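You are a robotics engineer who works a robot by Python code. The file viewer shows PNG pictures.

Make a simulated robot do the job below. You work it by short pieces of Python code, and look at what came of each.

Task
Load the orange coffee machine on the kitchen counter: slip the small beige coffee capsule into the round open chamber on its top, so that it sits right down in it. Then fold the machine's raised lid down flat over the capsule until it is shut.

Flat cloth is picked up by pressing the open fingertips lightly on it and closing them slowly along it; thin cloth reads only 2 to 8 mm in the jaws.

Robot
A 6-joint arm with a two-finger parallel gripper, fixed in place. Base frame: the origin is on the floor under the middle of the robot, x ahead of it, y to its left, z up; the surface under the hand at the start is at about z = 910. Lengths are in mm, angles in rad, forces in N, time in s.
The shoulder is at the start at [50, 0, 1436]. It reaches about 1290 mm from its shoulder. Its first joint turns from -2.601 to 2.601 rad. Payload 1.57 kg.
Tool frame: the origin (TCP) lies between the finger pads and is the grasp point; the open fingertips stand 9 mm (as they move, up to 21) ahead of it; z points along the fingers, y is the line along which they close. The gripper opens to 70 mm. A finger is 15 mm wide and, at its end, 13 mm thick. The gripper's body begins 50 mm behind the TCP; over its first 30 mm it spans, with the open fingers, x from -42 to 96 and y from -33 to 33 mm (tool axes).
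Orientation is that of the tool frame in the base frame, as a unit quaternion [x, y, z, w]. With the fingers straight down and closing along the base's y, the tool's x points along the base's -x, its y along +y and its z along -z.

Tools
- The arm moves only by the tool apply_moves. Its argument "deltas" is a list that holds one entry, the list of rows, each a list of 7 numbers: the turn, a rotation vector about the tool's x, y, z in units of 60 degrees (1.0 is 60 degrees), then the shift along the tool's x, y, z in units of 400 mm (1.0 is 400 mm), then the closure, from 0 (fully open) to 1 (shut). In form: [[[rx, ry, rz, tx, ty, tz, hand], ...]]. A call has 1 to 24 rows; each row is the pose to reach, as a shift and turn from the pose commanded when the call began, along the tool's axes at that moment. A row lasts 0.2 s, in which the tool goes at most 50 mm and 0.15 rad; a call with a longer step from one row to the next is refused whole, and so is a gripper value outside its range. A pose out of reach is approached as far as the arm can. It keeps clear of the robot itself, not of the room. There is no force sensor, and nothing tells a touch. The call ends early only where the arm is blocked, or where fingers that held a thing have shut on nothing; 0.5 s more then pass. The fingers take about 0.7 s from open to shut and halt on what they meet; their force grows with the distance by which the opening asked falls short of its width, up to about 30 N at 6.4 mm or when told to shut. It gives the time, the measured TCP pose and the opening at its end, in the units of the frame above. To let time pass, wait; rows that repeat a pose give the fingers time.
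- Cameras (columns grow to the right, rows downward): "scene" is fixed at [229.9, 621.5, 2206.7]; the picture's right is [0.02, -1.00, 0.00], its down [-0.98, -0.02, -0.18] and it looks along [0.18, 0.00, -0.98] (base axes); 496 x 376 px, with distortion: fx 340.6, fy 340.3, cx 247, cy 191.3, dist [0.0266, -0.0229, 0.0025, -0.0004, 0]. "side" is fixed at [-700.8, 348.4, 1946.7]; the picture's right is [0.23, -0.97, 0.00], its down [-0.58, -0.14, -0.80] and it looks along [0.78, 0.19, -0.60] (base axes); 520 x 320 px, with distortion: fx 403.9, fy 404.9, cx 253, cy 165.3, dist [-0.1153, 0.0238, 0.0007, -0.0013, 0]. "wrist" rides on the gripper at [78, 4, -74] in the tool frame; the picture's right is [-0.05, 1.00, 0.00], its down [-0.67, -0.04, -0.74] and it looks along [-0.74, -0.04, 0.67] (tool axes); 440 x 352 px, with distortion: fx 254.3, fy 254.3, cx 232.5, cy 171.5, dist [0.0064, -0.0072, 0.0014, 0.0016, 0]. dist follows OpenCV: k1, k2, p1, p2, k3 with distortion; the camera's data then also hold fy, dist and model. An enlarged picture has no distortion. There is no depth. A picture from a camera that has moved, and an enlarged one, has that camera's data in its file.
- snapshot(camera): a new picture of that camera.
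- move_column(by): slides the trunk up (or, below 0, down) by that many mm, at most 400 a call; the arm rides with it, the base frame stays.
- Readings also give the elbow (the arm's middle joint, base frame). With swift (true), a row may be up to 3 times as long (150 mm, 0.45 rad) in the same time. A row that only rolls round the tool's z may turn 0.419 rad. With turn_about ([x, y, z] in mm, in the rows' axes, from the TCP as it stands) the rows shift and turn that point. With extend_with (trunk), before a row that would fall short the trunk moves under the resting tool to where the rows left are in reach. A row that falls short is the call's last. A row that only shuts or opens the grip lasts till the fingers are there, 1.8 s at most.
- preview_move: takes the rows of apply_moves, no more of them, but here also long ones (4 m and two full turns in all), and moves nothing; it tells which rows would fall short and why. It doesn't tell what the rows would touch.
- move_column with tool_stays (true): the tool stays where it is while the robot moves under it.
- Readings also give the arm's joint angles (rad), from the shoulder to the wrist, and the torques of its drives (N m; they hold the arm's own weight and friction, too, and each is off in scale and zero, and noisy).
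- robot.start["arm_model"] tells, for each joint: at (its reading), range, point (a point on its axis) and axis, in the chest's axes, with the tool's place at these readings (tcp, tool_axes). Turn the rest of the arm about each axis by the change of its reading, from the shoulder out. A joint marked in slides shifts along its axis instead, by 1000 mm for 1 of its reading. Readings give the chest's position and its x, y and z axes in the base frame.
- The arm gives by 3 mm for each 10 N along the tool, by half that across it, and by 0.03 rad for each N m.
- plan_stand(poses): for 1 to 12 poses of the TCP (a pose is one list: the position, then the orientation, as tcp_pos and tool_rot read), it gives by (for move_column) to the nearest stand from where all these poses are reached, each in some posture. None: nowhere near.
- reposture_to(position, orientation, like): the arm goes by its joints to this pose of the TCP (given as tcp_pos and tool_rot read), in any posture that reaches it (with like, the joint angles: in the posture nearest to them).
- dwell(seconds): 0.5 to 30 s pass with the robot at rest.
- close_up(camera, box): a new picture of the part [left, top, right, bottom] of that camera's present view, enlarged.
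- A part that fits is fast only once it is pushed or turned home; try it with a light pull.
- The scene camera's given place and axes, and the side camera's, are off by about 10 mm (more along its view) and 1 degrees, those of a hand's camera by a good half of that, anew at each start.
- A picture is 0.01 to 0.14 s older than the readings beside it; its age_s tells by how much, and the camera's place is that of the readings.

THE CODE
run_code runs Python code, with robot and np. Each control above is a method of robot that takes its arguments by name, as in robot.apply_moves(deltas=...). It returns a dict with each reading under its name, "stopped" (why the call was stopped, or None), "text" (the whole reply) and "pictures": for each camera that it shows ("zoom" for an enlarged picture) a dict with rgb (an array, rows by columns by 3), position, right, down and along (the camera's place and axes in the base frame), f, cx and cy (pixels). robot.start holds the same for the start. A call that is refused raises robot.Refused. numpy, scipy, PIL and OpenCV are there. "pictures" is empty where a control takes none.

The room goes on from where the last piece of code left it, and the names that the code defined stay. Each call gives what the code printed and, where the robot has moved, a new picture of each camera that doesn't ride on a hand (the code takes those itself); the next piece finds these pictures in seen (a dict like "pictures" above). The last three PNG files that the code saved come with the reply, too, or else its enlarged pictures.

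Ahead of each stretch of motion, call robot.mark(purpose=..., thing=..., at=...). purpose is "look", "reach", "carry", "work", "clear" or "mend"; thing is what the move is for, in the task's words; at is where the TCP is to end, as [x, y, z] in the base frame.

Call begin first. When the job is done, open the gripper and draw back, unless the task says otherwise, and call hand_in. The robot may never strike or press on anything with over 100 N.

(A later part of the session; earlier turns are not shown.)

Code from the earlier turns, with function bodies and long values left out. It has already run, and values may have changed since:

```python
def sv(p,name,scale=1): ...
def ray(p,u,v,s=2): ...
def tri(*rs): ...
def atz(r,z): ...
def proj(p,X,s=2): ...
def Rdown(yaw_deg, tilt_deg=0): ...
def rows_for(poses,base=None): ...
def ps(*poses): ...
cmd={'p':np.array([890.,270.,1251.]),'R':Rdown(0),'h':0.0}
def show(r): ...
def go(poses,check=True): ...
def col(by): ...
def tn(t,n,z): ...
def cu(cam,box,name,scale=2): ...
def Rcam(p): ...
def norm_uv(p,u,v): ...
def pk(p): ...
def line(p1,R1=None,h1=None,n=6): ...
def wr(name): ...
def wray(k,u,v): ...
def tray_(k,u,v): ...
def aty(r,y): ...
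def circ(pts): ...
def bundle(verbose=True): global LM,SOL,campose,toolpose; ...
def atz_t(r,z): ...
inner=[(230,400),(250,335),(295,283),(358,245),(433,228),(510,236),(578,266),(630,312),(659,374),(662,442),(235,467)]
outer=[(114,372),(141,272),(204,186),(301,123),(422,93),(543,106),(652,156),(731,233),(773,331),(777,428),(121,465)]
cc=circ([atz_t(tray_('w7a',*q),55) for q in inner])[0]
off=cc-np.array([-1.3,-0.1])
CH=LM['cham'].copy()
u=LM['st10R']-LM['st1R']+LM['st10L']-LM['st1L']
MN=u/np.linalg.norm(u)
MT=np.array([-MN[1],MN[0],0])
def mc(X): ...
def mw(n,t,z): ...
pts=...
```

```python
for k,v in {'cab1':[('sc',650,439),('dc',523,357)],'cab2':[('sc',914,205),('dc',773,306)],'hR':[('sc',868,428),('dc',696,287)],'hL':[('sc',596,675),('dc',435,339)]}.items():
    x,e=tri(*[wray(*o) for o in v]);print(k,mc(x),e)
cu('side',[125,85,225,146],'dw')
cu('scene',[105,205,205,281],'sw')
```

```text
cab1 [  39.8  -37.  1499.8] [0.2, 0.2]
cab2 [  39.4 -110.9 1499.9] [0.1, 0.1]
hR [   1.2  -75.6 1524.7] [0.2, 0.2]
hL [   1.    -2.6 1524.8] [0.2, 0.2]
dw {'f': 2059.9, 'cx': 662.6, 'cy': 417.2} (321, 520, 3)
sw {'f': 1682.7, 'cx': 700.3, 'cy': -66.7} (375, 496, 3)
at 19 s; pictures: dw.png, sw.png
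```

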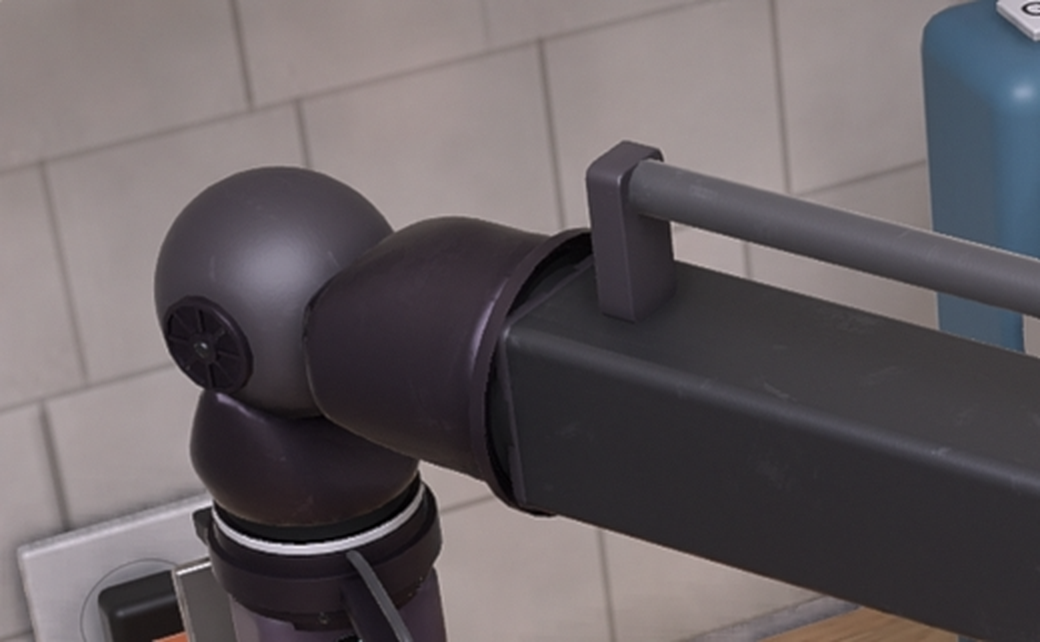

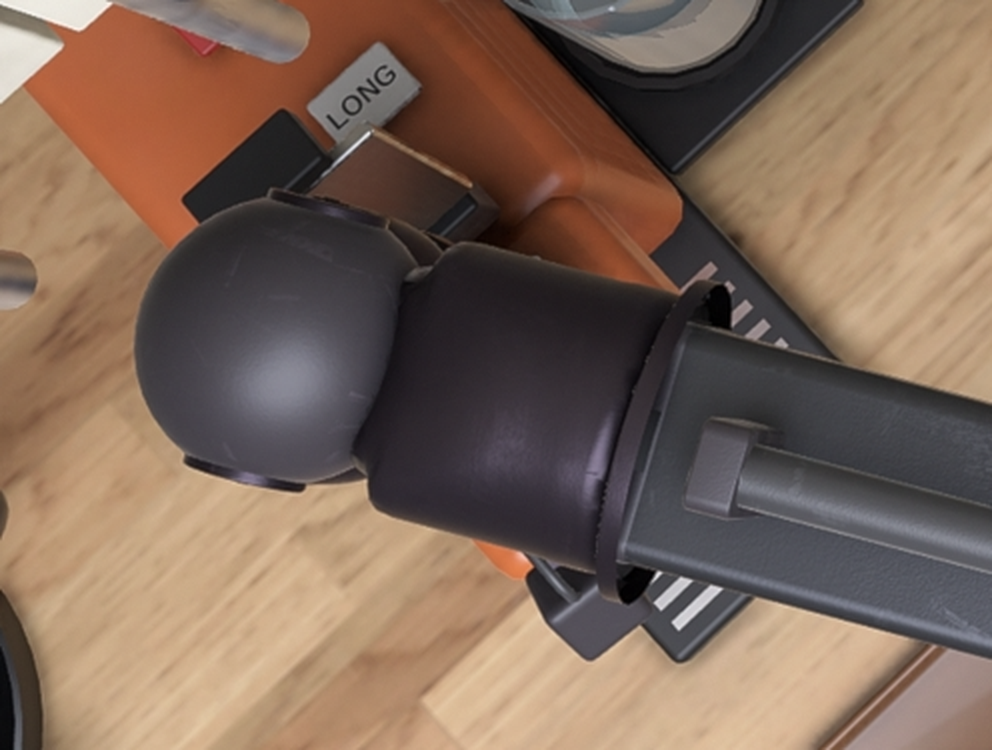

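```python
from scipy.interpolate import CubicSpline
HN,HZ=46.1,1140.5;Z0=1201.;ZOFF=-2.0;YAW=45.0
def tippose(n,t,a,z0=None):
    z0=Z0 if z0 is None else z0
    R=Rdown(YAW,-a);tip=mw(n,t,z0+185.9-206.9*np.cos(np.radians(a)))+np.array([0.7,0,0])
    return tip-R.apply([0,0,21]),R
def boxpts(x,y,z,st=2.5):
    g=[np.linspace(a,b,max(2,int(abs(b-a)/st)+1)) for a,b in (x,y,z)];return np.stack(np.meshgrid(*g),-1).reshape(-1,3)
def handpts(w):
    P_=[]
    for s in(1,-1):
        P_+=[boxpts((-7.5,7.5),(s*w/2,s*(w/2+14)),(-8,21)),boxpts((-8.2,8.2),(s*w/2,s*(w/2+18.5)),(-22.5,-7))]
        for k in np.linspace(0,1,14):
            y=(w/2+10.8)*(1-k)+25*k;z=-15-40*k;P_.append(boxpts((-7.5,7.5),(s*(y-9),s*(y+7)),(z-1,z+1)))
    P_+=[boxpts((-42,96),(-33,33),(-80,-50),6)]
    return np.vstack(P_)
def liddist(X,th):
    q=np.c_[(X-CH)@MN,(X-CH)@MT,X[:,2]+ZOFF];f=HN-q[:,0];z=q[:,2]-HZ;c_,s_=np.cos(np.radians(th)),np.sin(np.radians(th))
    L_=np.c_[f*c_+z*s_,q[:,1],-f*s_+z*c_];best=None
    for nm,lo,hi in(('plate',[6,-33.3,-2.5],[84,33.3,3]),('tab',[80,-20,-4],[94,20,18])):
        d=np.maximum(np.array(lo)-L_,L_-np.array(hi));dd=np.linalg.norm(np.maximum(d,0),axis=1)+np.minimum(d.max(1),0);i=dd.argmin()
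        if best is None or dd[i]<best[0]: best=(dd[i],nm,i,L_[i])
    return best
kn=np.array([[0,0,0],[13,-38,2],[40,-65,7],[72,-71,13],[98,-54,18],[105,-26,21],[94,0,22]],float)
sl=np.r_[0,np.cumsum(np.linalg.norm(np.diff(kn[:,:2],axis=0),axis=1))];cs=CubicSpline(sl,kn,bc_type='natural')
def ease(s): return 0.4*s+0.6*(3*s*s-2*s**3)
around=[]
for i in range(1,15):
    n,t,a=cs(sl[-1]*ease(i/14));h=min(1,0.42+0.58*i/4);p,R=tippose(n,t,max(a,0));around.append((p,R,h))
    H=handpts(70*(1-min(1,0.42+0.58*max(i-2,0)/4)));d=liddist(p+R.apply(H),100.4);print(np.array([n,t,a]),round(d[0],1),d[1],H[d[2]])
print('fold')
H=handpts(0);th=100.4;fold=[]
NE=HN-60+7.5
for i in range(1,17):
    s=ease(i/16);n=94+(NE-94)*s;a=22*(1-s**2.2)
    p,R=tippose(n,0,a);fold.append((p,R,1.0));X=p+R.apply(H)
    while liddist(X,th)[0]<0.6: th-=0.25
    d=liddist(X,th);print(np.array([n,a,(p+R.apply([0,0,21]))[2]+ZOFF-HZ]),'lid',round(th,1),d[1],'gap',round(d[0],1),'hand pt',H[d[2]],'lid pt',d[3])
dz=np.array([0,0,cmd['p'][2]-Z0])
print(robot.preview_move(deltas=rows_for([(p+dz,R,h) for p,R,h in around+fold[1::2]]))['text'])
```

```text
[ 1.8 -7.3  0.2] 21.0 tab [-42.  27. -50.]
[  4.6 -17.6   0.6] 18.6 tab [-42.  33. -50.]
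[  9.1 -30.    1.3] 15.5 tab [-42.  33. -50.]
[ 16.3 -43.3   2.6] 13.9 tab [-42.  27. -50.]
[ 27.5 -56.1   4.6] 14.4 tab [-24.  33. -50.]
[ 42.6 -66.3   7.5] 11.6 plate [ -7.5  23.3 -29.4]
[ 60.6 -71.5  10.9] 17.8 plate [  5.   22.2 -26.3]
[ 78.8 -69.   14.2] 23.6 plate [ 8.2 18.5 -7. ]
[ 94.  -58.9  17.1] 26.5 tab [ 8.2 18.5 -7. ]
[103.  -44.2  19.3] 26.6 tab [ 8.2 18.5 -7. ]
[105.3 -28.9  20.8] 26.9 tab [ 7.5 11.2  7.8]
[102.4 -16.2  21.5] 24.1 tab [ 7.5 -2.8  7.8]
[97.8 -6.6 21.8] 19.7 tab [  7.5 -11.2   7.8]
[94.  0. 22.] 16.1 tab [  7.5 -14.    5.2]
fold
[90.8 22.  52.6] lid 100.4 tab gap 13.2 hand pt [  7.5 -14.    5.2] lid pt [ 76.8 -14.5  30.8]
[86.4 21.9 52.5] lid 100.4 tab gap 9.1 hand pt [  7.5 -14.    2.5] lid pt [ 78.5 -14.5  27. ]
[80.9 21.8 52.2] lid 100.4 tab gap 4.1 hand pt [  7.5 -14.   -0.1] lid pt [ 79.9 -14.5  22.1]
[74.5 21.4 51.8] lid 98.7 tab gap 0.7 hand pt [  7.5 -14.   -2.7] lid pt [ 80.3 -14.5  18.7]
[67.5 20.8 51. ] lid 93.9 tab gap 0.6 hand pt [  8.2 -18.5  -7. ] lid pt [ 81.6 -19.   18.6]
[59.9 20.  49.9] lid 88.7 tab gap 0.9 hand pt [  8.2 -18.5  -9.6] lid pt [ 81.  -19.   18.9]
[51.9 18.8 48.5] lid 83.4 tab gap 0.6 hand pt [  8.2 -18.5 -12.2] lid pt [ 80.9 -19.   18.6]
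[43.8 17.2 46.8] lid 75.4 plate gap 0.6 hand pt [  7.5 -14.   21. ] lid pt [ 49.7 -14.5   3.6]
[35.7 15.3 44.9] lid 65.7 plate gap 0.7 hand pt [  7.5 -14.   21. ] lid pt [ 49.8 -14.5   3.7]
[27.7 13.2 42.9] lid 56.4 plate gap 0.7 hand pt [  7.5 -14.   21. ] lid pt [ 51.2 -14.5   3.7]
[20.1 10.8 41.2] lid 48.4 plate gap 0.7 hand pt [  7.5 -14.   21. ] lid pt [ 53.7 -14.5   3.7]
[13.1  8.3 39.7] lid 41.9 plate gap 0.6 hand pt [  7.5 -14.   21. ] lid pt [ 57.  -14.5   3.6]
[ 6.7  5.8 38.6] lid 36.7 plate gap 0.9 hand pt [  7.5 -14.   21. ] lid pt [ 60.7 -14.5   3.9]
[ 1.2  3.5 37.9] lid 33.2 plate gap 0.7 hand pt [  7.5 -14.   21. ] lid pt [ 64.4 -14.5   3.7]
[-3.2  1.5 37.6] lid 30.7 plate gap 0.8 hand pt [  7.5 -14.   21. ] lid pt [ 67.7 -14.5   3.8]
[-6.4  0.  37.5] lid 29.2 plate gap 0.8 hand pt [  7.5 -14.   21. ] lid pt [ 70.3 -14.5   3.8]
every row is in reach
at 19 s; pictures: scene, side
```

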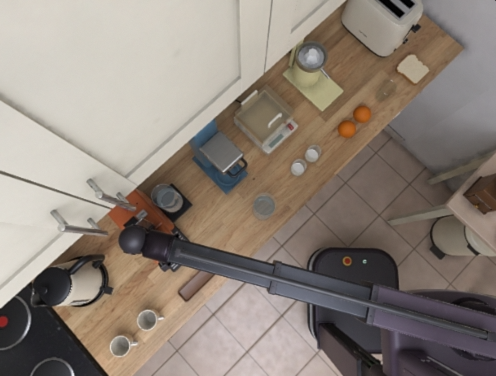

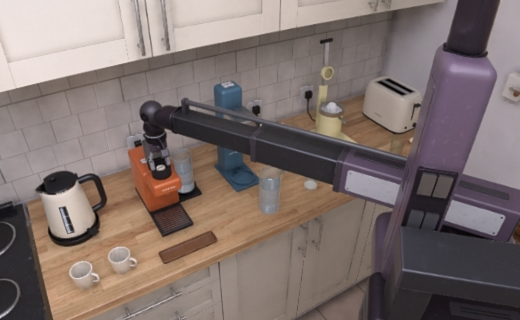

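```python
kn=np.array([[0,0,0],[12,-40,2],[39,-69,7],[72,-74,13],[97,-55,18],[103,-26,21],[92,0,22]],float)
sl=np.r_[0,np.cumsum(np.linalg.norm(np.diff(kn[:,:2],axis=0),axis=1))];cs=CubicSpline(sl,kn,bc_type='natural')
around=[]
for i in range(1,15):
    n,t,a=cs(sl[-1]*ease(i/14));h=min(1,0.42+0.58*i/4);p,R=tippose(n,t,max(a,0));around.append((p,R,h))
robot.mark(purpose='clear',thing='coffee capsule',at=[float(cmd['p'][0]),float(cmd['p'][1]),Z0])
r=col(Z0-cmd['p'][2])
cu('wrist',[150,15,310,143],'w10a')
robot.mark(purpose='reach',thing="machine's raised lid",at=[float(x) for x in around[-1][0]])
r=go(around)
wr('w11')
cu('side',[100,95,215,195],'dg11')
```

```text
time: 19.7
tcp_pos: [266.0, 901.5, 1201.5]
tool_rot: [-0.381, 0.924, 0.0, 0.001]
grip_width: 40.4
joint angles: [-1.335, 0.0, 0.211, 0.236, -0.002, -1.567, 0.553]
joint torques: [-0.41, -0.05, -0.07, -0.38, 0.01, -0.02, 0.02]
elbow: [244.8, 805.6, 1384.5]
trunk travel left (down, up): [-881.0, 89.0]
chest position: [-0.9, 0.4, 1385.6]
chest axes: [[1.0, 0.0, 0.0002], [0.0, 1.0, 0.0001], [-0.0002, -0.0001, 1.0]]
stopped: None | cmd [ 267.9  903.1 1201. ] diff [-1.9 -1.6  0.5]
w10a {'f': 694.8, 'cx': 227.2, 'cy': 428.5} (351, 440, 3)
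time: 22.9
tcp_pos: [338.0, 973.5, 1212.2]
tool_rot: [-0.376, 0.907, -0.075, -0.175]
grip_width: 0.0
joint angles: [-1.253, 0.0, 0.288, 0.311, 0.178, -1.913, 0.497]
joint torques: [0.05, -0.07, 0.37, 0.34, 0.23, -0.38, 0.02]
elbow: [356.3, 927.4, 1389.0]
joints allow a turn about the tool's z of: [2.443, -3.491]
trunk travel left (down, up): [-881.0, 89.0]
chest position: [-0.5, -0.5, 1385.3]
chest axes: [[1.0, 0.0, 0.0004], [0.0, 1.0, -0.0001], [-0.0004, 0.0001, 1.0]]
stopped: None | cmd [ 338.2  974.5 1214.5] diff [-0.2 -1.  -2.3]
dg11 {'f': 1276.0, 'cx': 566.3, 'cy': 226.0} (321, 520, 3)
at 23 s; pictures: scene, side, w10a.png, w11.png, dg11.png
```

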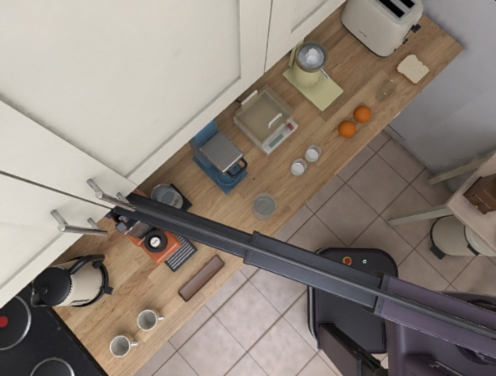

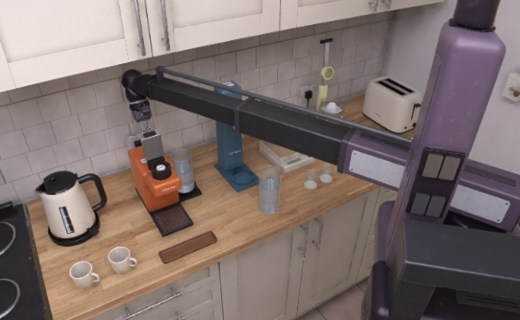

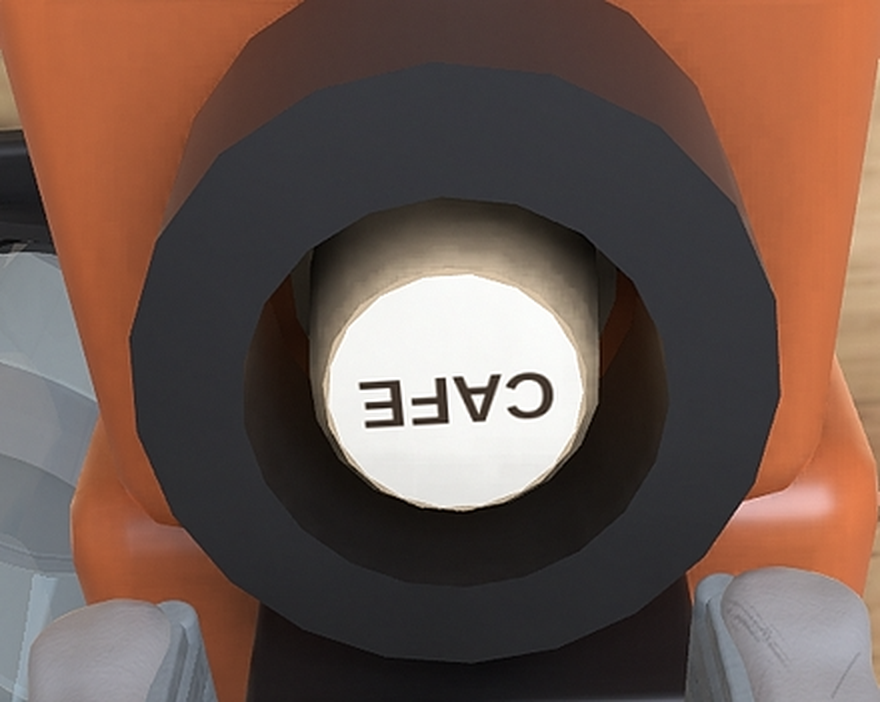

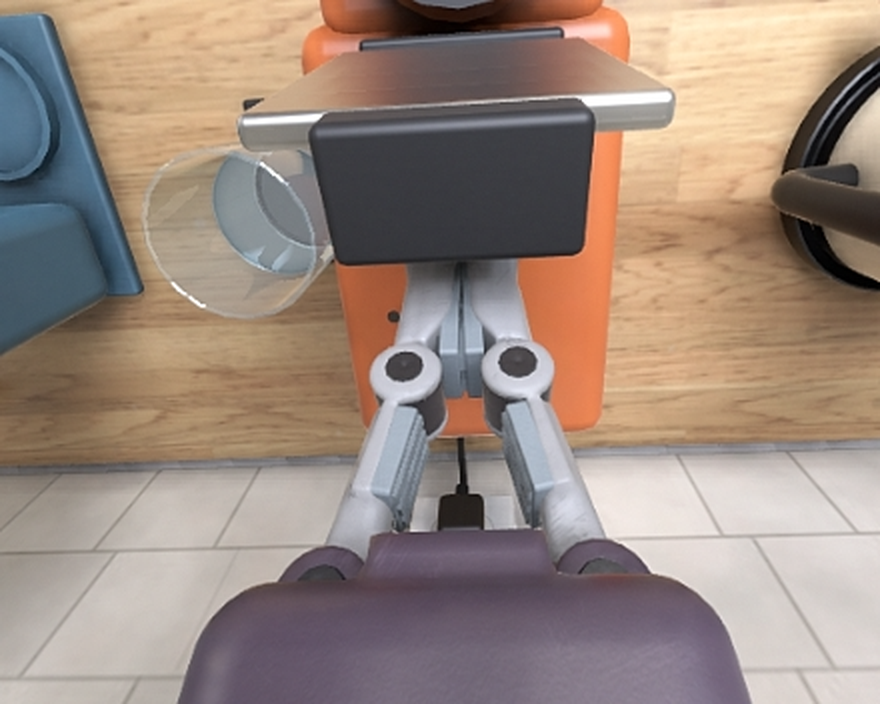

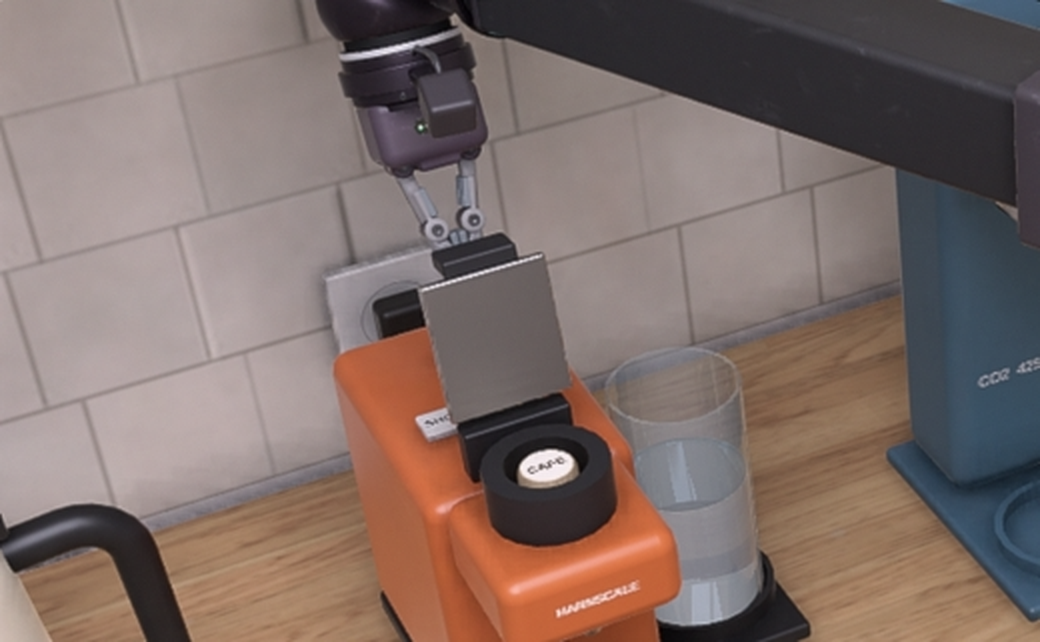

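```python
def foldpose(n):
    s=(92-n)/(92-NE);a=22*(1-min(1,max(s,0))**2.2);p,R=tippose(n,0,a);return (p,R,1.0)
robot.mark(purpose='work',thing="machine's raised lid",at=[float(x) for x in foldpose(NE)[0]])
r=go([foldpose(n) for n in (87,80,72,64,56,48,41,36)])
wr('w12')
cu('side',[100,95,215,195],'dg12')
```

```text
time: 24.9
tcp_pos: [296.3, 932.1, 1205.8]
tool_rot: [-0.379, 0.916, -0.051, -0.126]
grip_width: 0.0
joint angles: [-1.286, 0.0, 0.253, 0.276, 0.136, -1.806, 0.517]
joint torques: [-0.7, -0.07, -0.04, -0.57, 0.24, -0.43, 0.03]
elbow: [304.4, 872.6, 1385.9]
joints allow a turn about the tool's z of: [2.443, -3.491]
trunk travel left (down, up): [-881.0, 89.0]
chest position: [-0.1, -0.5, 1385.3]
chest axes: [[1.0, 0.0, 0.0001], [0.0, 1.0, -0.0001], [-0.0001, 0.0001, 1.0]]
stopped: None | cmd [ 297.2  933.2 1207.9] diff [-0.9 -1.1 -2.1]
dg12 {'f': 1276.0, 'cx': 566.3, 'cy': 226.0} (321, 520, 3)
at 25 s; pictures: scene, side, w12.png, dg12.png
```

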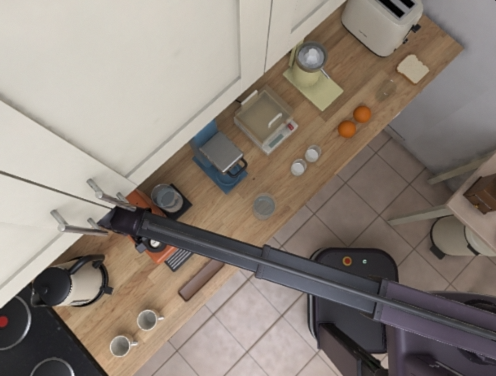

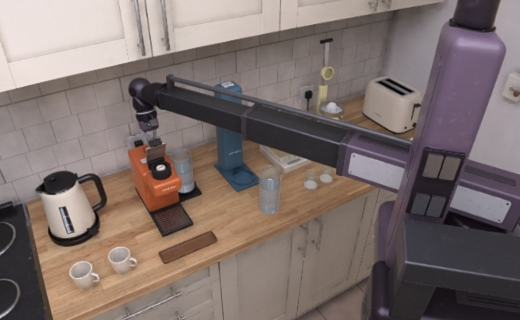

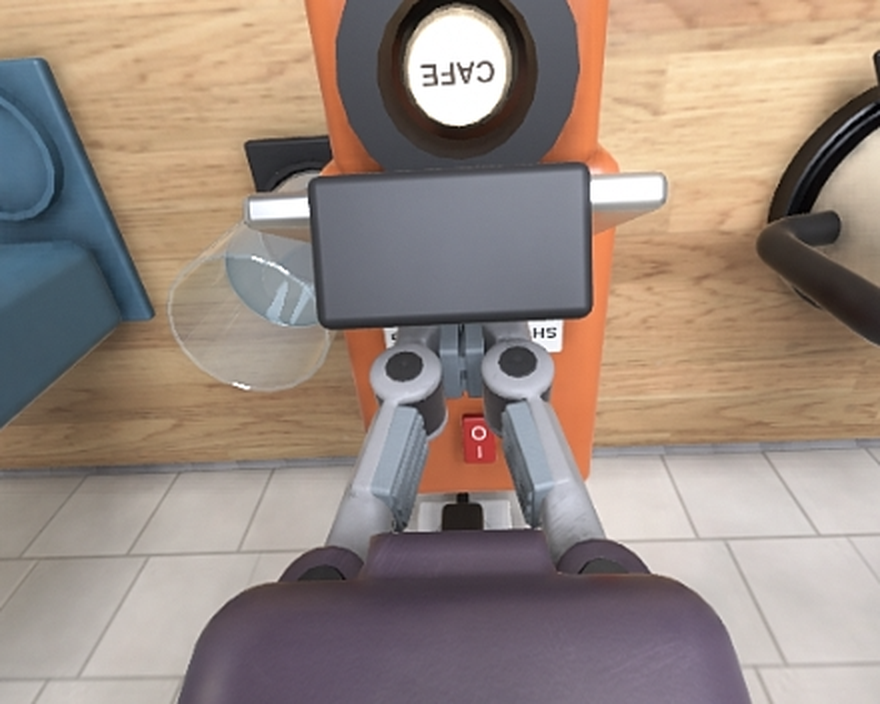

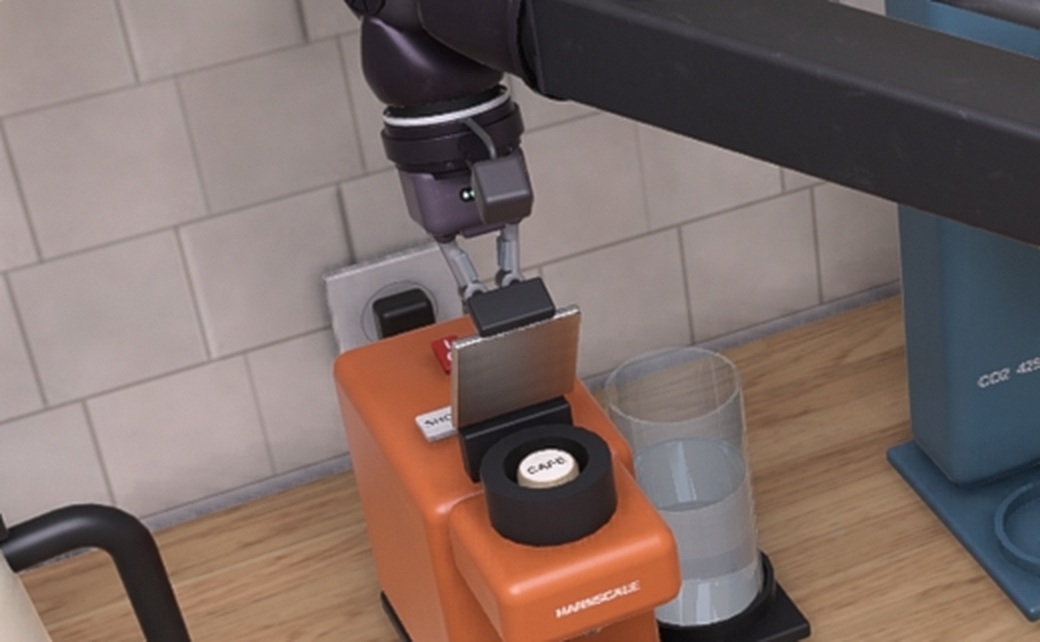

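```python
for k,v in {'L0':[('w11',672,92),('dg11',420,291)],'R0':[('w11',240,117),('dg11',542,255)],'L1':[('w12',665,175),('dg12',455,349)],'R1':[('w12',247,198),('dg12',579,313)]}.items():
    x,e=tri(*[wray(*o) for o in v]);q=mc(x);print(k,q,e,'r',np.hypot(q[0]-HN,q[2]-HZ),'ang',np.degrees(np.arctan2(q[2]-HZ,HN-q[0])))
r=go([foldpose(n) for n in (31,24,17,10,3,-3,NE)])
wr('w13')
cu('side',[117,128,213,187],'dg13')
```

```text
L0 [  57.    33.3 1223.3] [0.9, 0.9] r 83.50682511705485 ang 97.48278265146348
R0 [  56.5  -32.  1224.5] [0.3, 0.3] r 84.59737193809688 ang 97.04377420911446
L1 [   8.6   33.1 1215.4] [0.7, 0.7] r 83.75222252670096 ang 63.424268734473934
R1 [   8.   -32.5 1215.7] [0.6, 0.6] r 84.28348820630232 ang 63.09855985980939
time: 26.7
tcp_pos: [263.2, 898.8, 1199.6]
tool_rot: [-0.383, 0.924, 0.0, -0.001]
grip_width: 0.0
joint angles: [-1.339, 0.0, 0.211, 0.234, 0.002, -1.571, 0.552]
joint torques: [-0.4, -0.05, -0.46, -0.54, 0.08, -0.08, 0.03]
elbow: [241.1, 800.8, 1387.6]
joints allow a turn about the tool's z of: [2.443, -3.491]
trunk travel left (down, up): [-881.0, 89.0]
chest position: [-0.1, -0.5, 1385.2]
chest axes: [[1.0, 0.0, 0.0001], [0.0, 1.0, -0.0001], [-0.0001, 0.0001, 1.0]]
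stopped: None | cmd [ 263.2  899.2 1201. ] diff [-0.  -0.4 -1.4]
dg13 {'f': 2148.7, 'cx': 732.6, 'cy': 202.6} (321, 520, 3)
at 27 s; pictures: scene, side, w13.png, dg13.png
```

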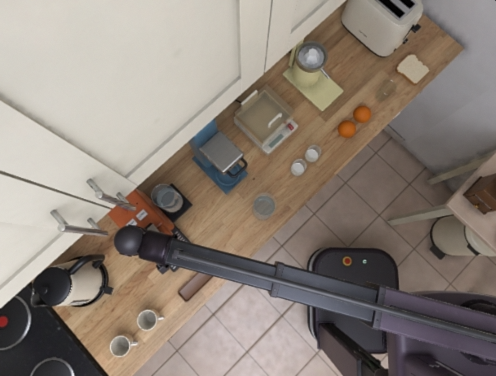

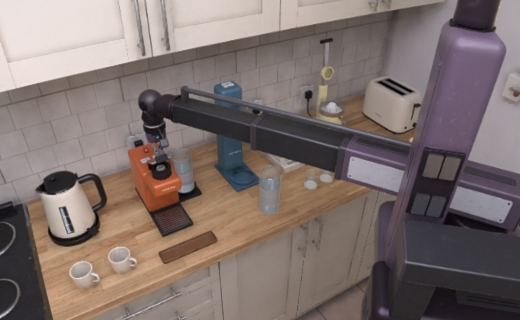

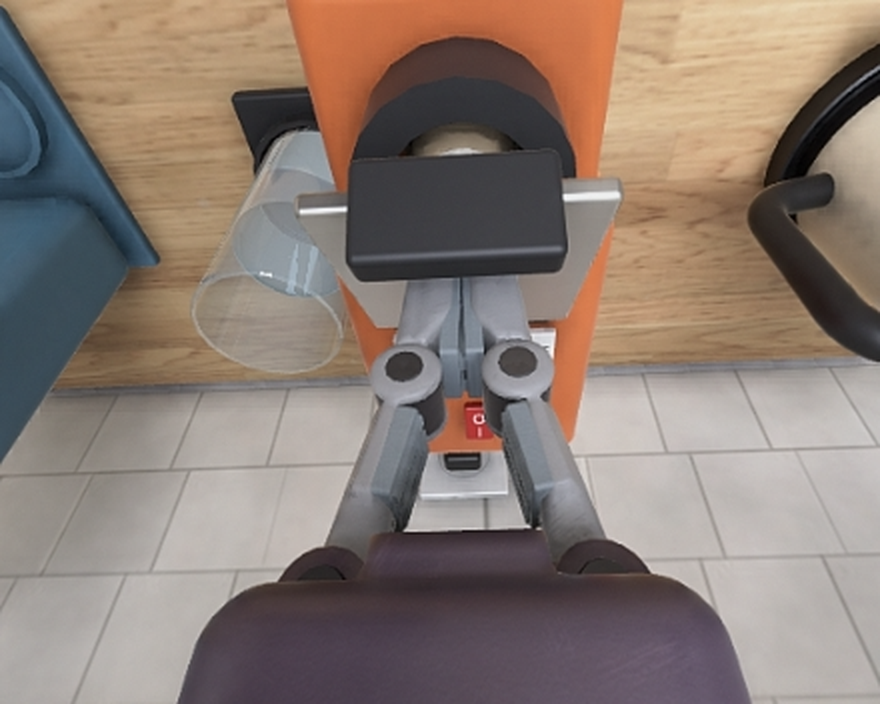

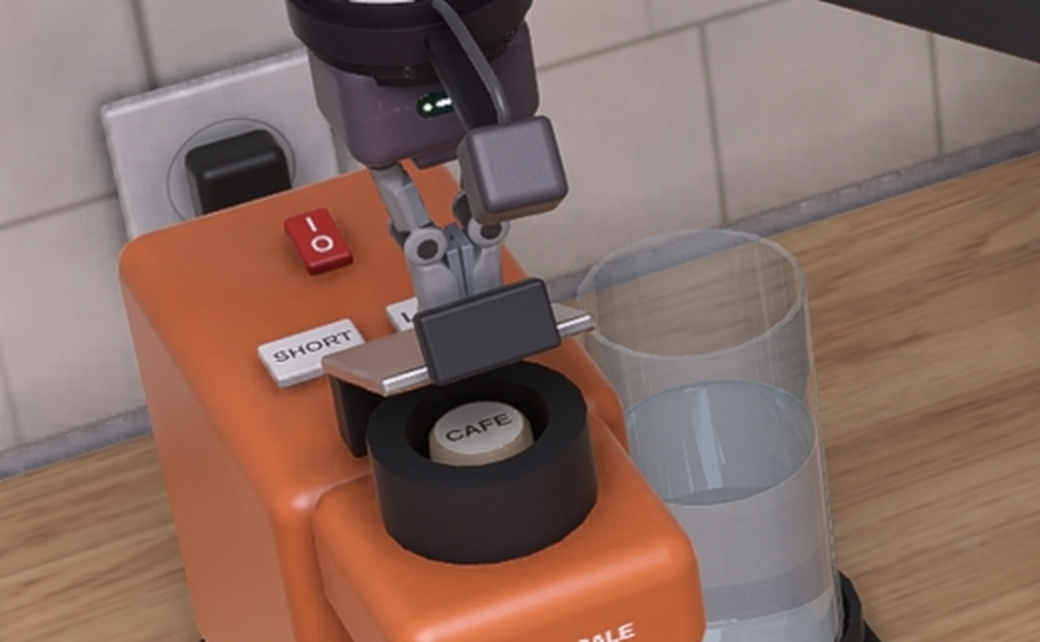

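```python
for k,v in {'L2':[('w13',622,185),('dg13',383,388)],'R2':[('w13',296,204),('dg13',593,320)],'Lb':[('w13',566,316),('dg13',323,360)]}.items():
    x,e=tri(*[wray(*o) for o in v]);q=mc(x);print(k,q,e,'r',np.hypot(q[0]-HN,q[2]-HZ),'ang',np.degrees(np.arctan2(q[2]-HZ,HN-q[0])))
robot.mark(purpose='work',thing="machine's raised lid",at=[float(cmd['p'][0]),float(cmd['p'][1]),1164])
r=col(-33)
cu('wrist',[125,25,335,193],'w14')
cu('side',[120,140,206,193],'dg14')
```

```text
L2 [ -25.7   33.  1178.9] [0.4, 0.4] r 81.3777881268034 ang 28.14517878233617
R2 [ -26.8  -33.5 1180.5] [0.4, 0.4] r 83.17980589473949 ang 28.756479806053935
Lb [  44.7   32.5 1145.1] [0.2, 0.2] r 4.778068734881562 ang 73.44887641167642
time: 27.9
tcp_pos: [264.7, 898.8, 1168.5]
tool_rot: [-0.383, 0.924, 0.0, -0.002]
grip_width: 0.0
joint angles: [-1.337, 0.0, 0.211, 0.234, 0.002, -1.571, 0.552]
joint torques: [-0.72, -0.07, 0.54, 0.66, 0.07, 0.02, 0.02]
elbow: [241.5, 801.6, 1355.5]
trunk travel left (down, up): [-850.0, 120.0]
chest position: [-0.6, 1.1, 1354.5]
chest axes: [[1.0, 0.0, 0.0002], [0.0, 1.0, -0.0001], [-0.0002, 0.0001, 1.0]]
stopped: the arm was blocked; the commanded pose is now the measured one
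stopped: the arm was blocked; the commanded pose is now the measured one | cmd [ 263.2  899.2 1168. ] diff [ 1.5 -0.4  0.5]
w14 {'f': 529.8, 'cx': 225.8, 'cy': 305.9} (351, 440, 3)
dg14 {'f': 2399.7, 'cx': 799.6, 'cy': 153.2} (321, 520, 3)
at 28 s; pictures: scene, side, w14.png, dg14.png
```

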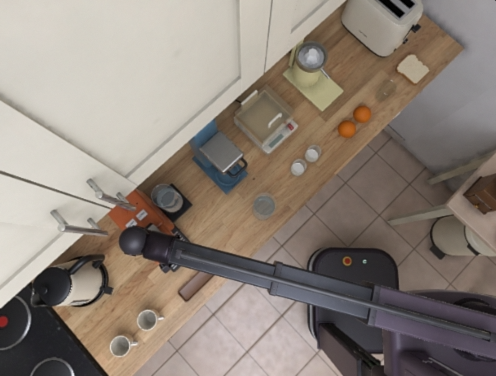

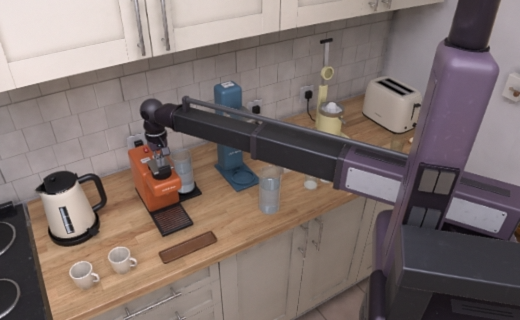

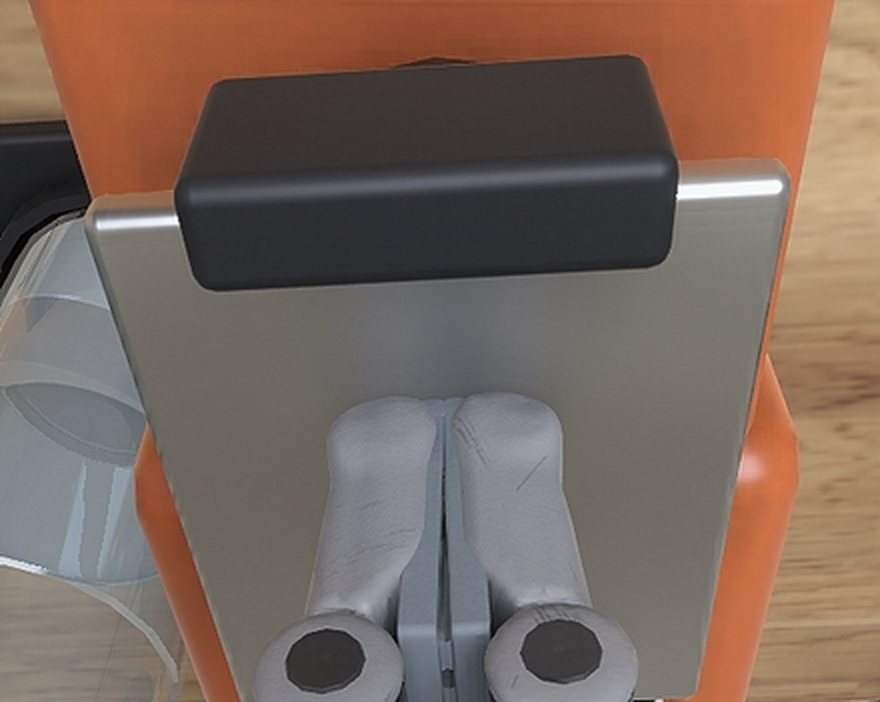

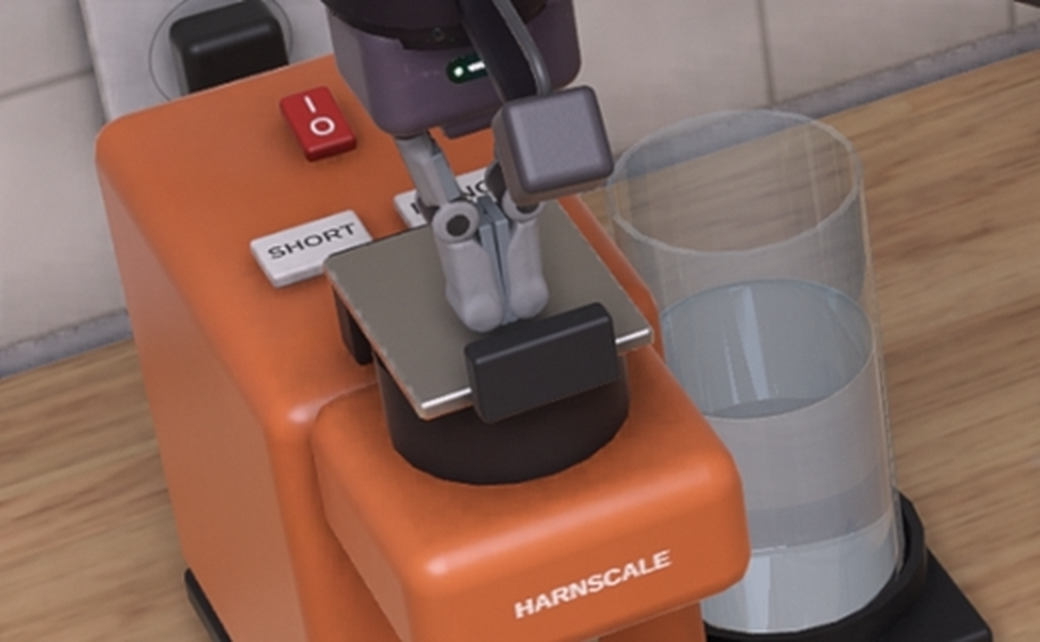

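```python
Q={}
for k,v in {'FL':[('w14',784,184),('dg14',421,405)],'FR':[('w14',92,220),('dg14',650,332)],'BL':[('w14',696,695),('dg14',326,261)]}.items():
    x,e=tri(*[wray(*o) for o in v]);q=mc(x);Q[k]=q;print(k,q,e)
print('angle',np.degrees(np.arctan2(Q['FL'][2]-Q['BL'][2],Q['BL'][0]-Q['FL'][0])))
def att(r,t): o,d=r;return mc(o+d*(t-(o-CH)@MT)/(d@MT))
cu('wrist',[125,60,335,228],'w14b')
cu('side',[135,152,187,184],'dg14b')
cu('scene',[111,200,193,262],'s14')
```

```text
FL [ -32.3   32.3 1143.1] [0.4, 0.4]
FR [ -33.2  -33.9 1143.4] [0.7, 0.7]
BL [  45.    32.2 1143.6] [0.4, 0.4]
angle -0.37792524911473196
w14b {'f': 530.3, 'cx': 225.7, 'cy': 233.0} (351, 440, 3)
dg14b {'f': 3969.7, 'cx': 1170.3, 'cy': 134.0} (321, 520, 3)
s14 {'f': 2062.1, 'cx': 821.0, 'cy': -51.8} (375, 496, 3)
at 28 s; pictures: w14b.png, dg14b.png, s14.png
```

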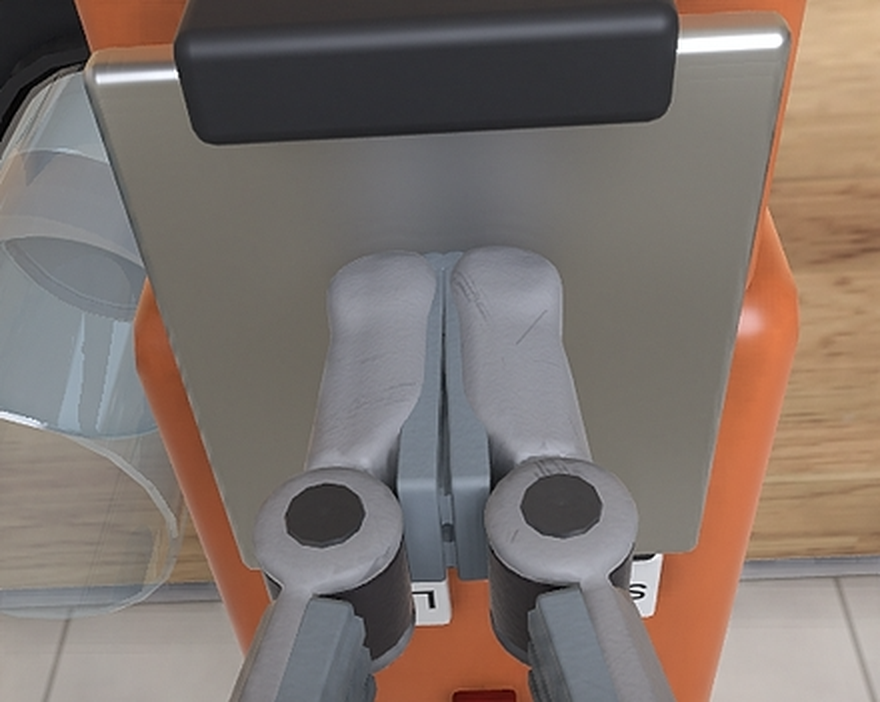

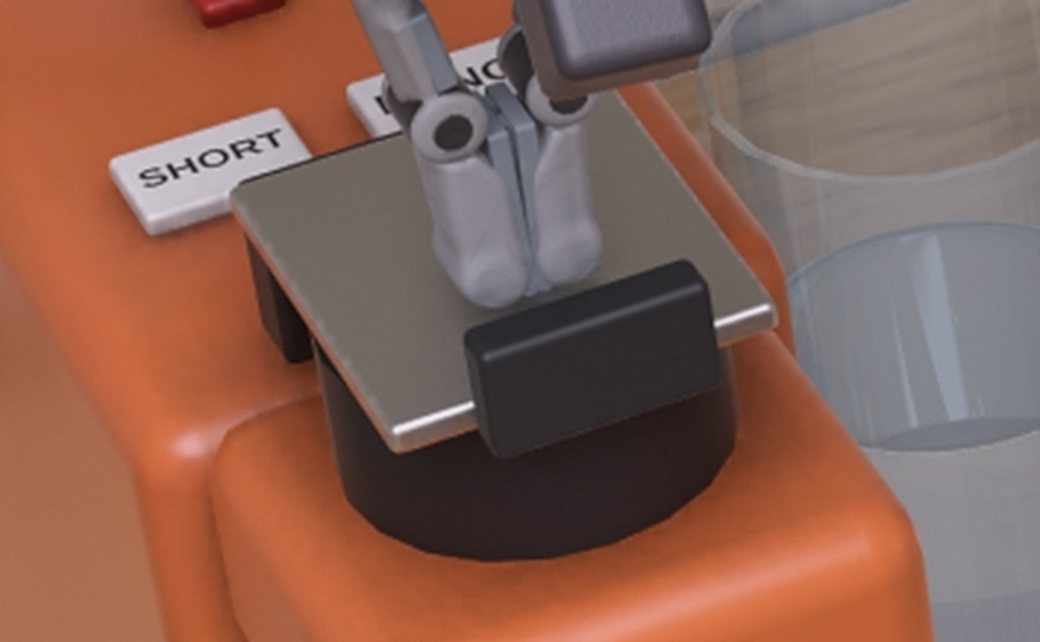

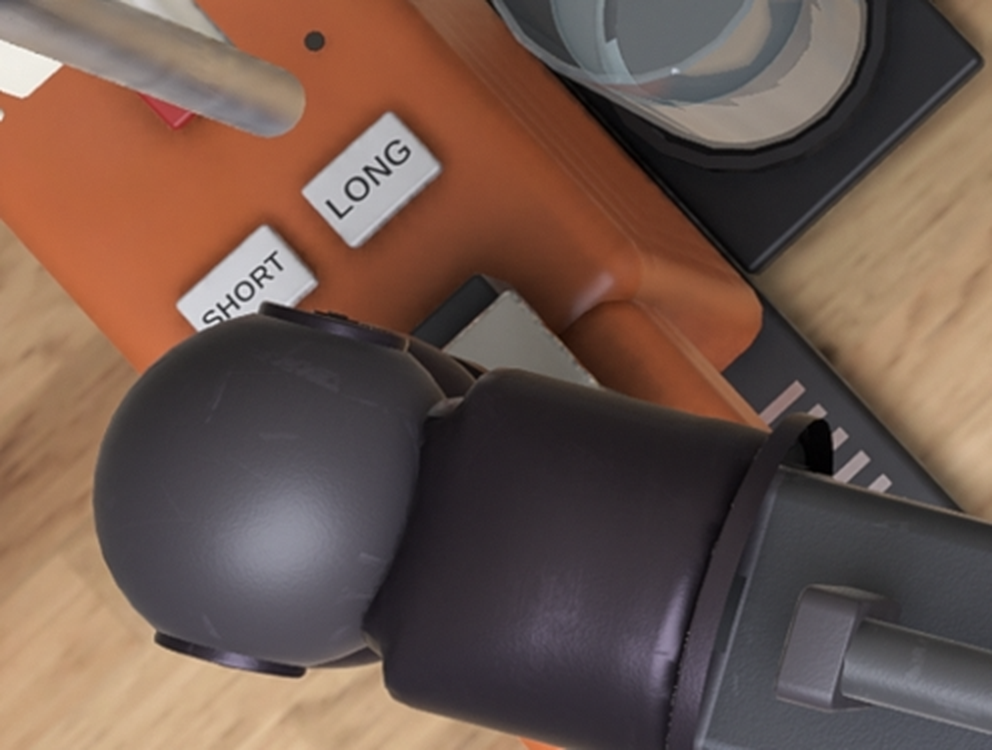

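```python
cmd['p']=np.array([264.2,899.0,1169.8])
end=cmd['p']+[0,0,55]+np.array([-0.23,-0.97,0])*190
robot.mark(purpose='clear',thing="machine's lid",at=[float(x) for x in end])
r=col(55)
cu('wrist',[125,0,335,168],'w15')
cu('side',[135,152,187,184],'dg15')
r=go(line(end,h1=0.0,n=7))
wr('w16')
cu('side',[135,152,187,184],'dg16')
cu('scene',[111,205,193,267],'s16')
```

```text
time: 29.1
tcp_pos: [262.8, 899.3, 1222.1]
tool_rot: [-0.383, 0.924, 0.0, -0.002]
grip_width: 0.0
joint angles: [-1.337, 0.0, 0.211, 0.234, 0.003, -1.571, 0.552]
joint torques: [-0.23, -0.06, -0.05, 0.04, -0.01, -0.04, 0.0]
elbow: [239.3, 800.4, 1408.5]
trunk travel left (down, up): [-905.0, 65.0]
chest position: [0.3, -1.1, 1409.0]
chest axes: [[1.0, 0.0, 0.0002], [0.0, 1.0, -0.0003], [-0.0002, 0.0003, 1.0]]
stopped: None | cmd [ 264.2  899.  1224.8] diff [-1.4  0.3 -2.7]
w15 {'f': 529.0, 'cx': 226.0, 'cy': 358.0} (351, 440, 3)
dg15 {'f': 3969.7, 'cx': 1170.3, 'cy': 134.0} (321, 520, 3)
time: 31.1
tcp_pos: [220.6, 714.8, 1225.0]
tool_rot: [-0.383, 0.924, -0.001, 0.0]
grip_width: 70.2
joint angles: [-1.339, 0.0, 0.117, 0.138, 0.0, -1.573, 0.552]
joint torques: [0.21, -0.03, -0.64, -0.62, -0.01, -0.13, -0.04]
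elbow: [198.2, 620.6, 1412.1]
joints allow a turn about the tool's z of: [2.443, -3.491]
trunk travel left (down, up): [-905.0, 65.0]
chest position: [-0.1, 0.5, 1411.1]
chest axes: [[1.0, 0.0, 0.0002], [0.0, 1.0, -0.0002], [-0.0002, 0.0002, 1.0]]
stopped: None | cmd [ 220.5  714.7 1224.8] diff [0.1 0.1 0.2]
dg16 {'f': 3969.7, 'cx': 1170.3, 'cy': 134.0} (321, 520, 3)
s16 {'f': 2062.1, 'cx': 820.8, 'cy': -81.7} (375, 496, 3)
at 31 s; pictures: scene, side, w16.png, dg16.png, s16.png
```

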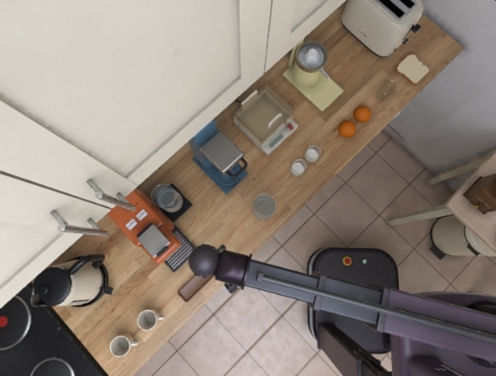

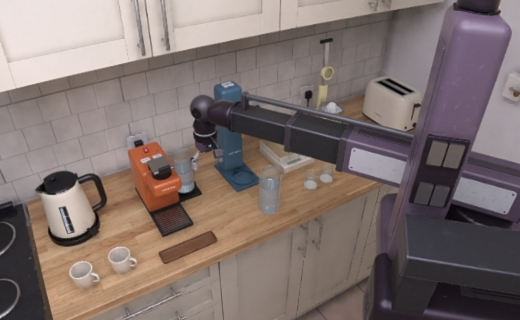

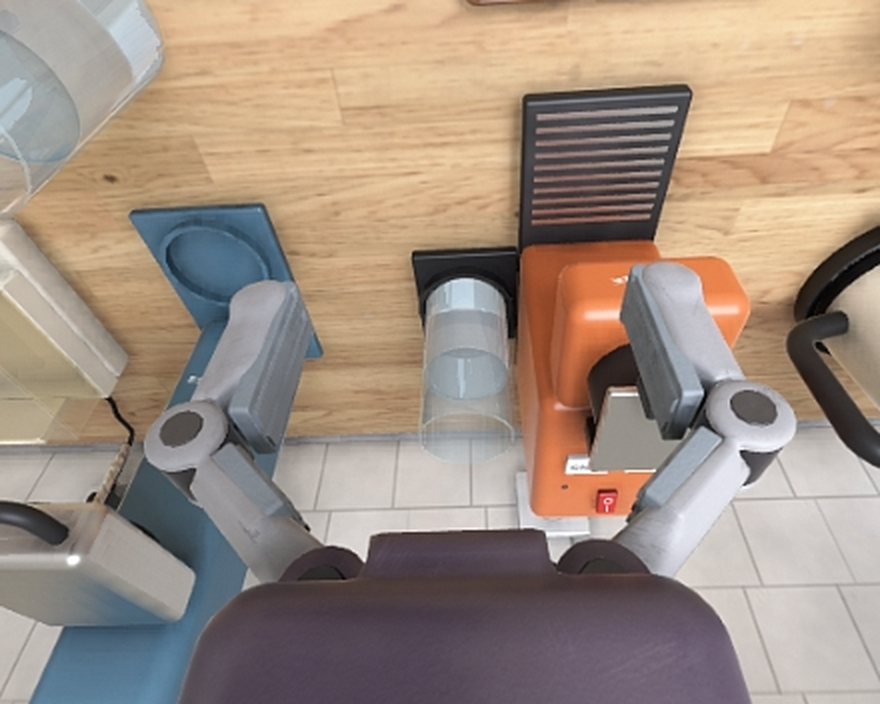

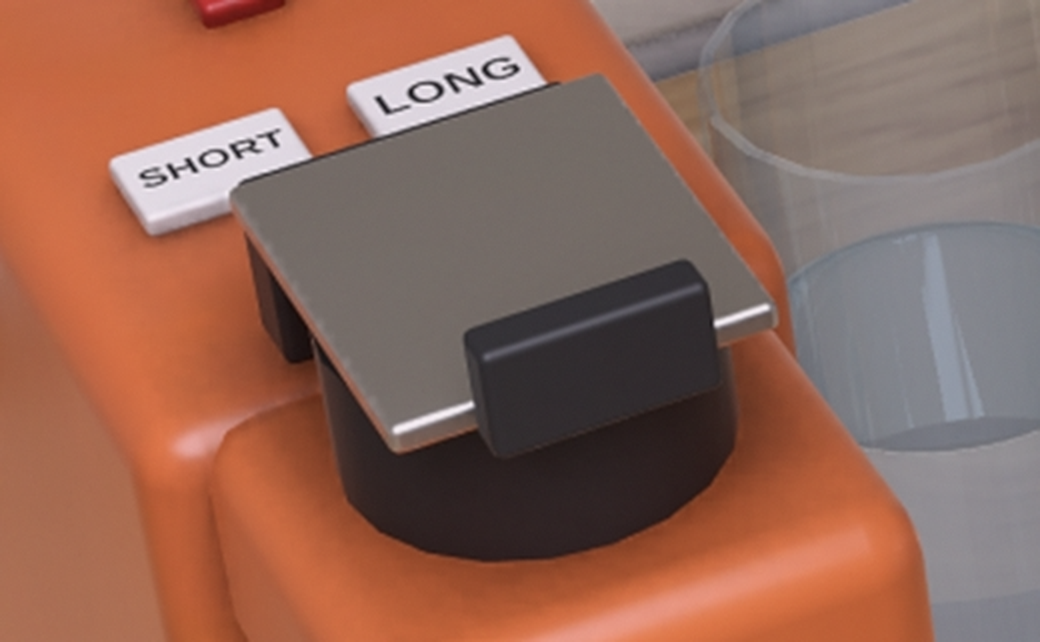

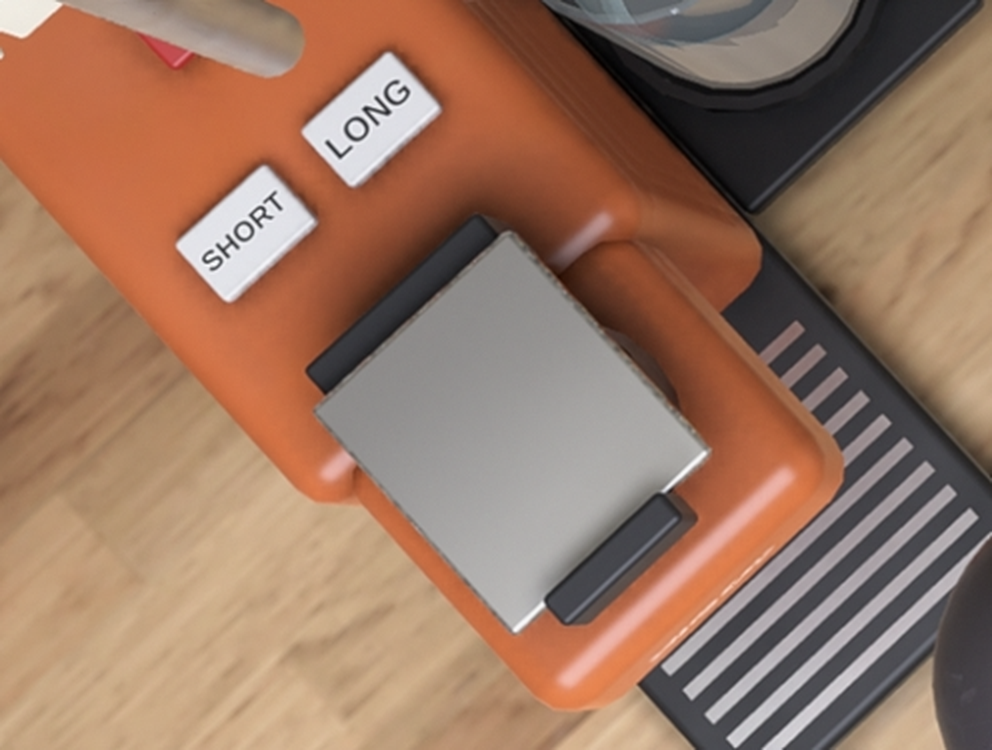

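```python
for k,v in {'FL':[('s16',515,631),('dg16',394,430)],'FR':[('s16',708,453),('dg16',773,306)],'BL':[('s16',315,411),('dg16',232,192)],'BR':[('s16',508,232),('dg16',601,74)]}.items():
    x,e=tri(*[wray(*o) for o in v]);Q[k]=mc(x);print(k,Q[k],e)
print('lid angle',np.degrees(np.arctan2((Q['FL'][2]+Q['FR'][2]-Q['BL'][2]-Q['BR'][2])/2,78)),'rim z',CH[2])
cu('wrist',[270,165,370,245],'w17')
```

```text
FL [ -34.7   32.6 1145.3] [0.2, 0.2]
FR [ -35.5  -32.9 1145.6] [0.1, 0.1]
BL [  42.8   32.9 1144.9] [0.1, 0.1]
BR [  42.9  -33.3 1145.2] [0.1, 0.1]
lid angle 0.26971379691817143 rim z 1136.875476215335
w17 {'f': 1115.7, 'cx': -162.6, 'cy': 28.8} (351, 440, 3)
at 31 s; pictures: w17.png
```

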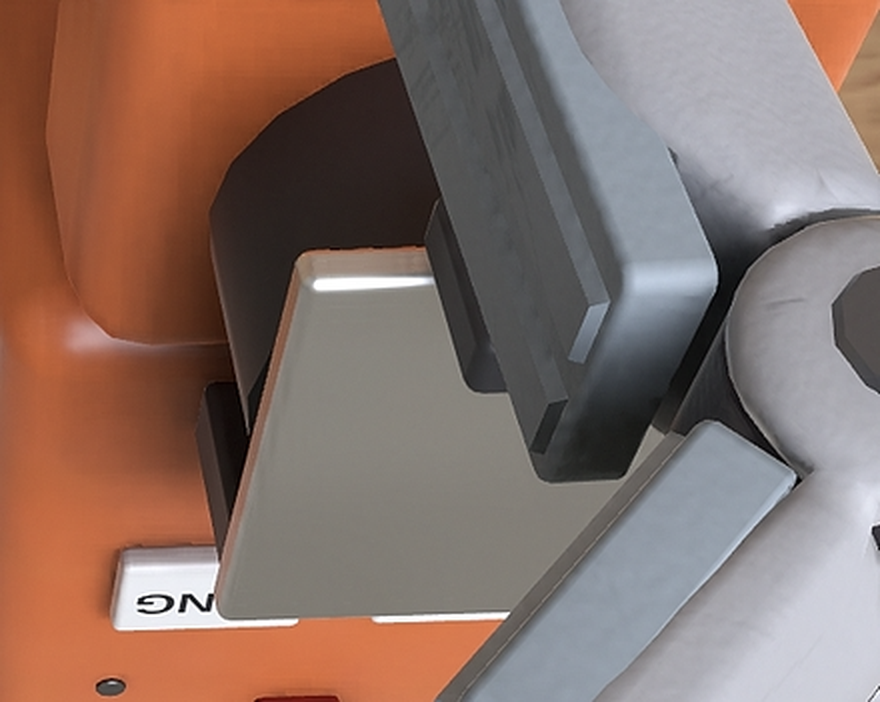

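Request:
hand_in()

```text
Handed in.
```

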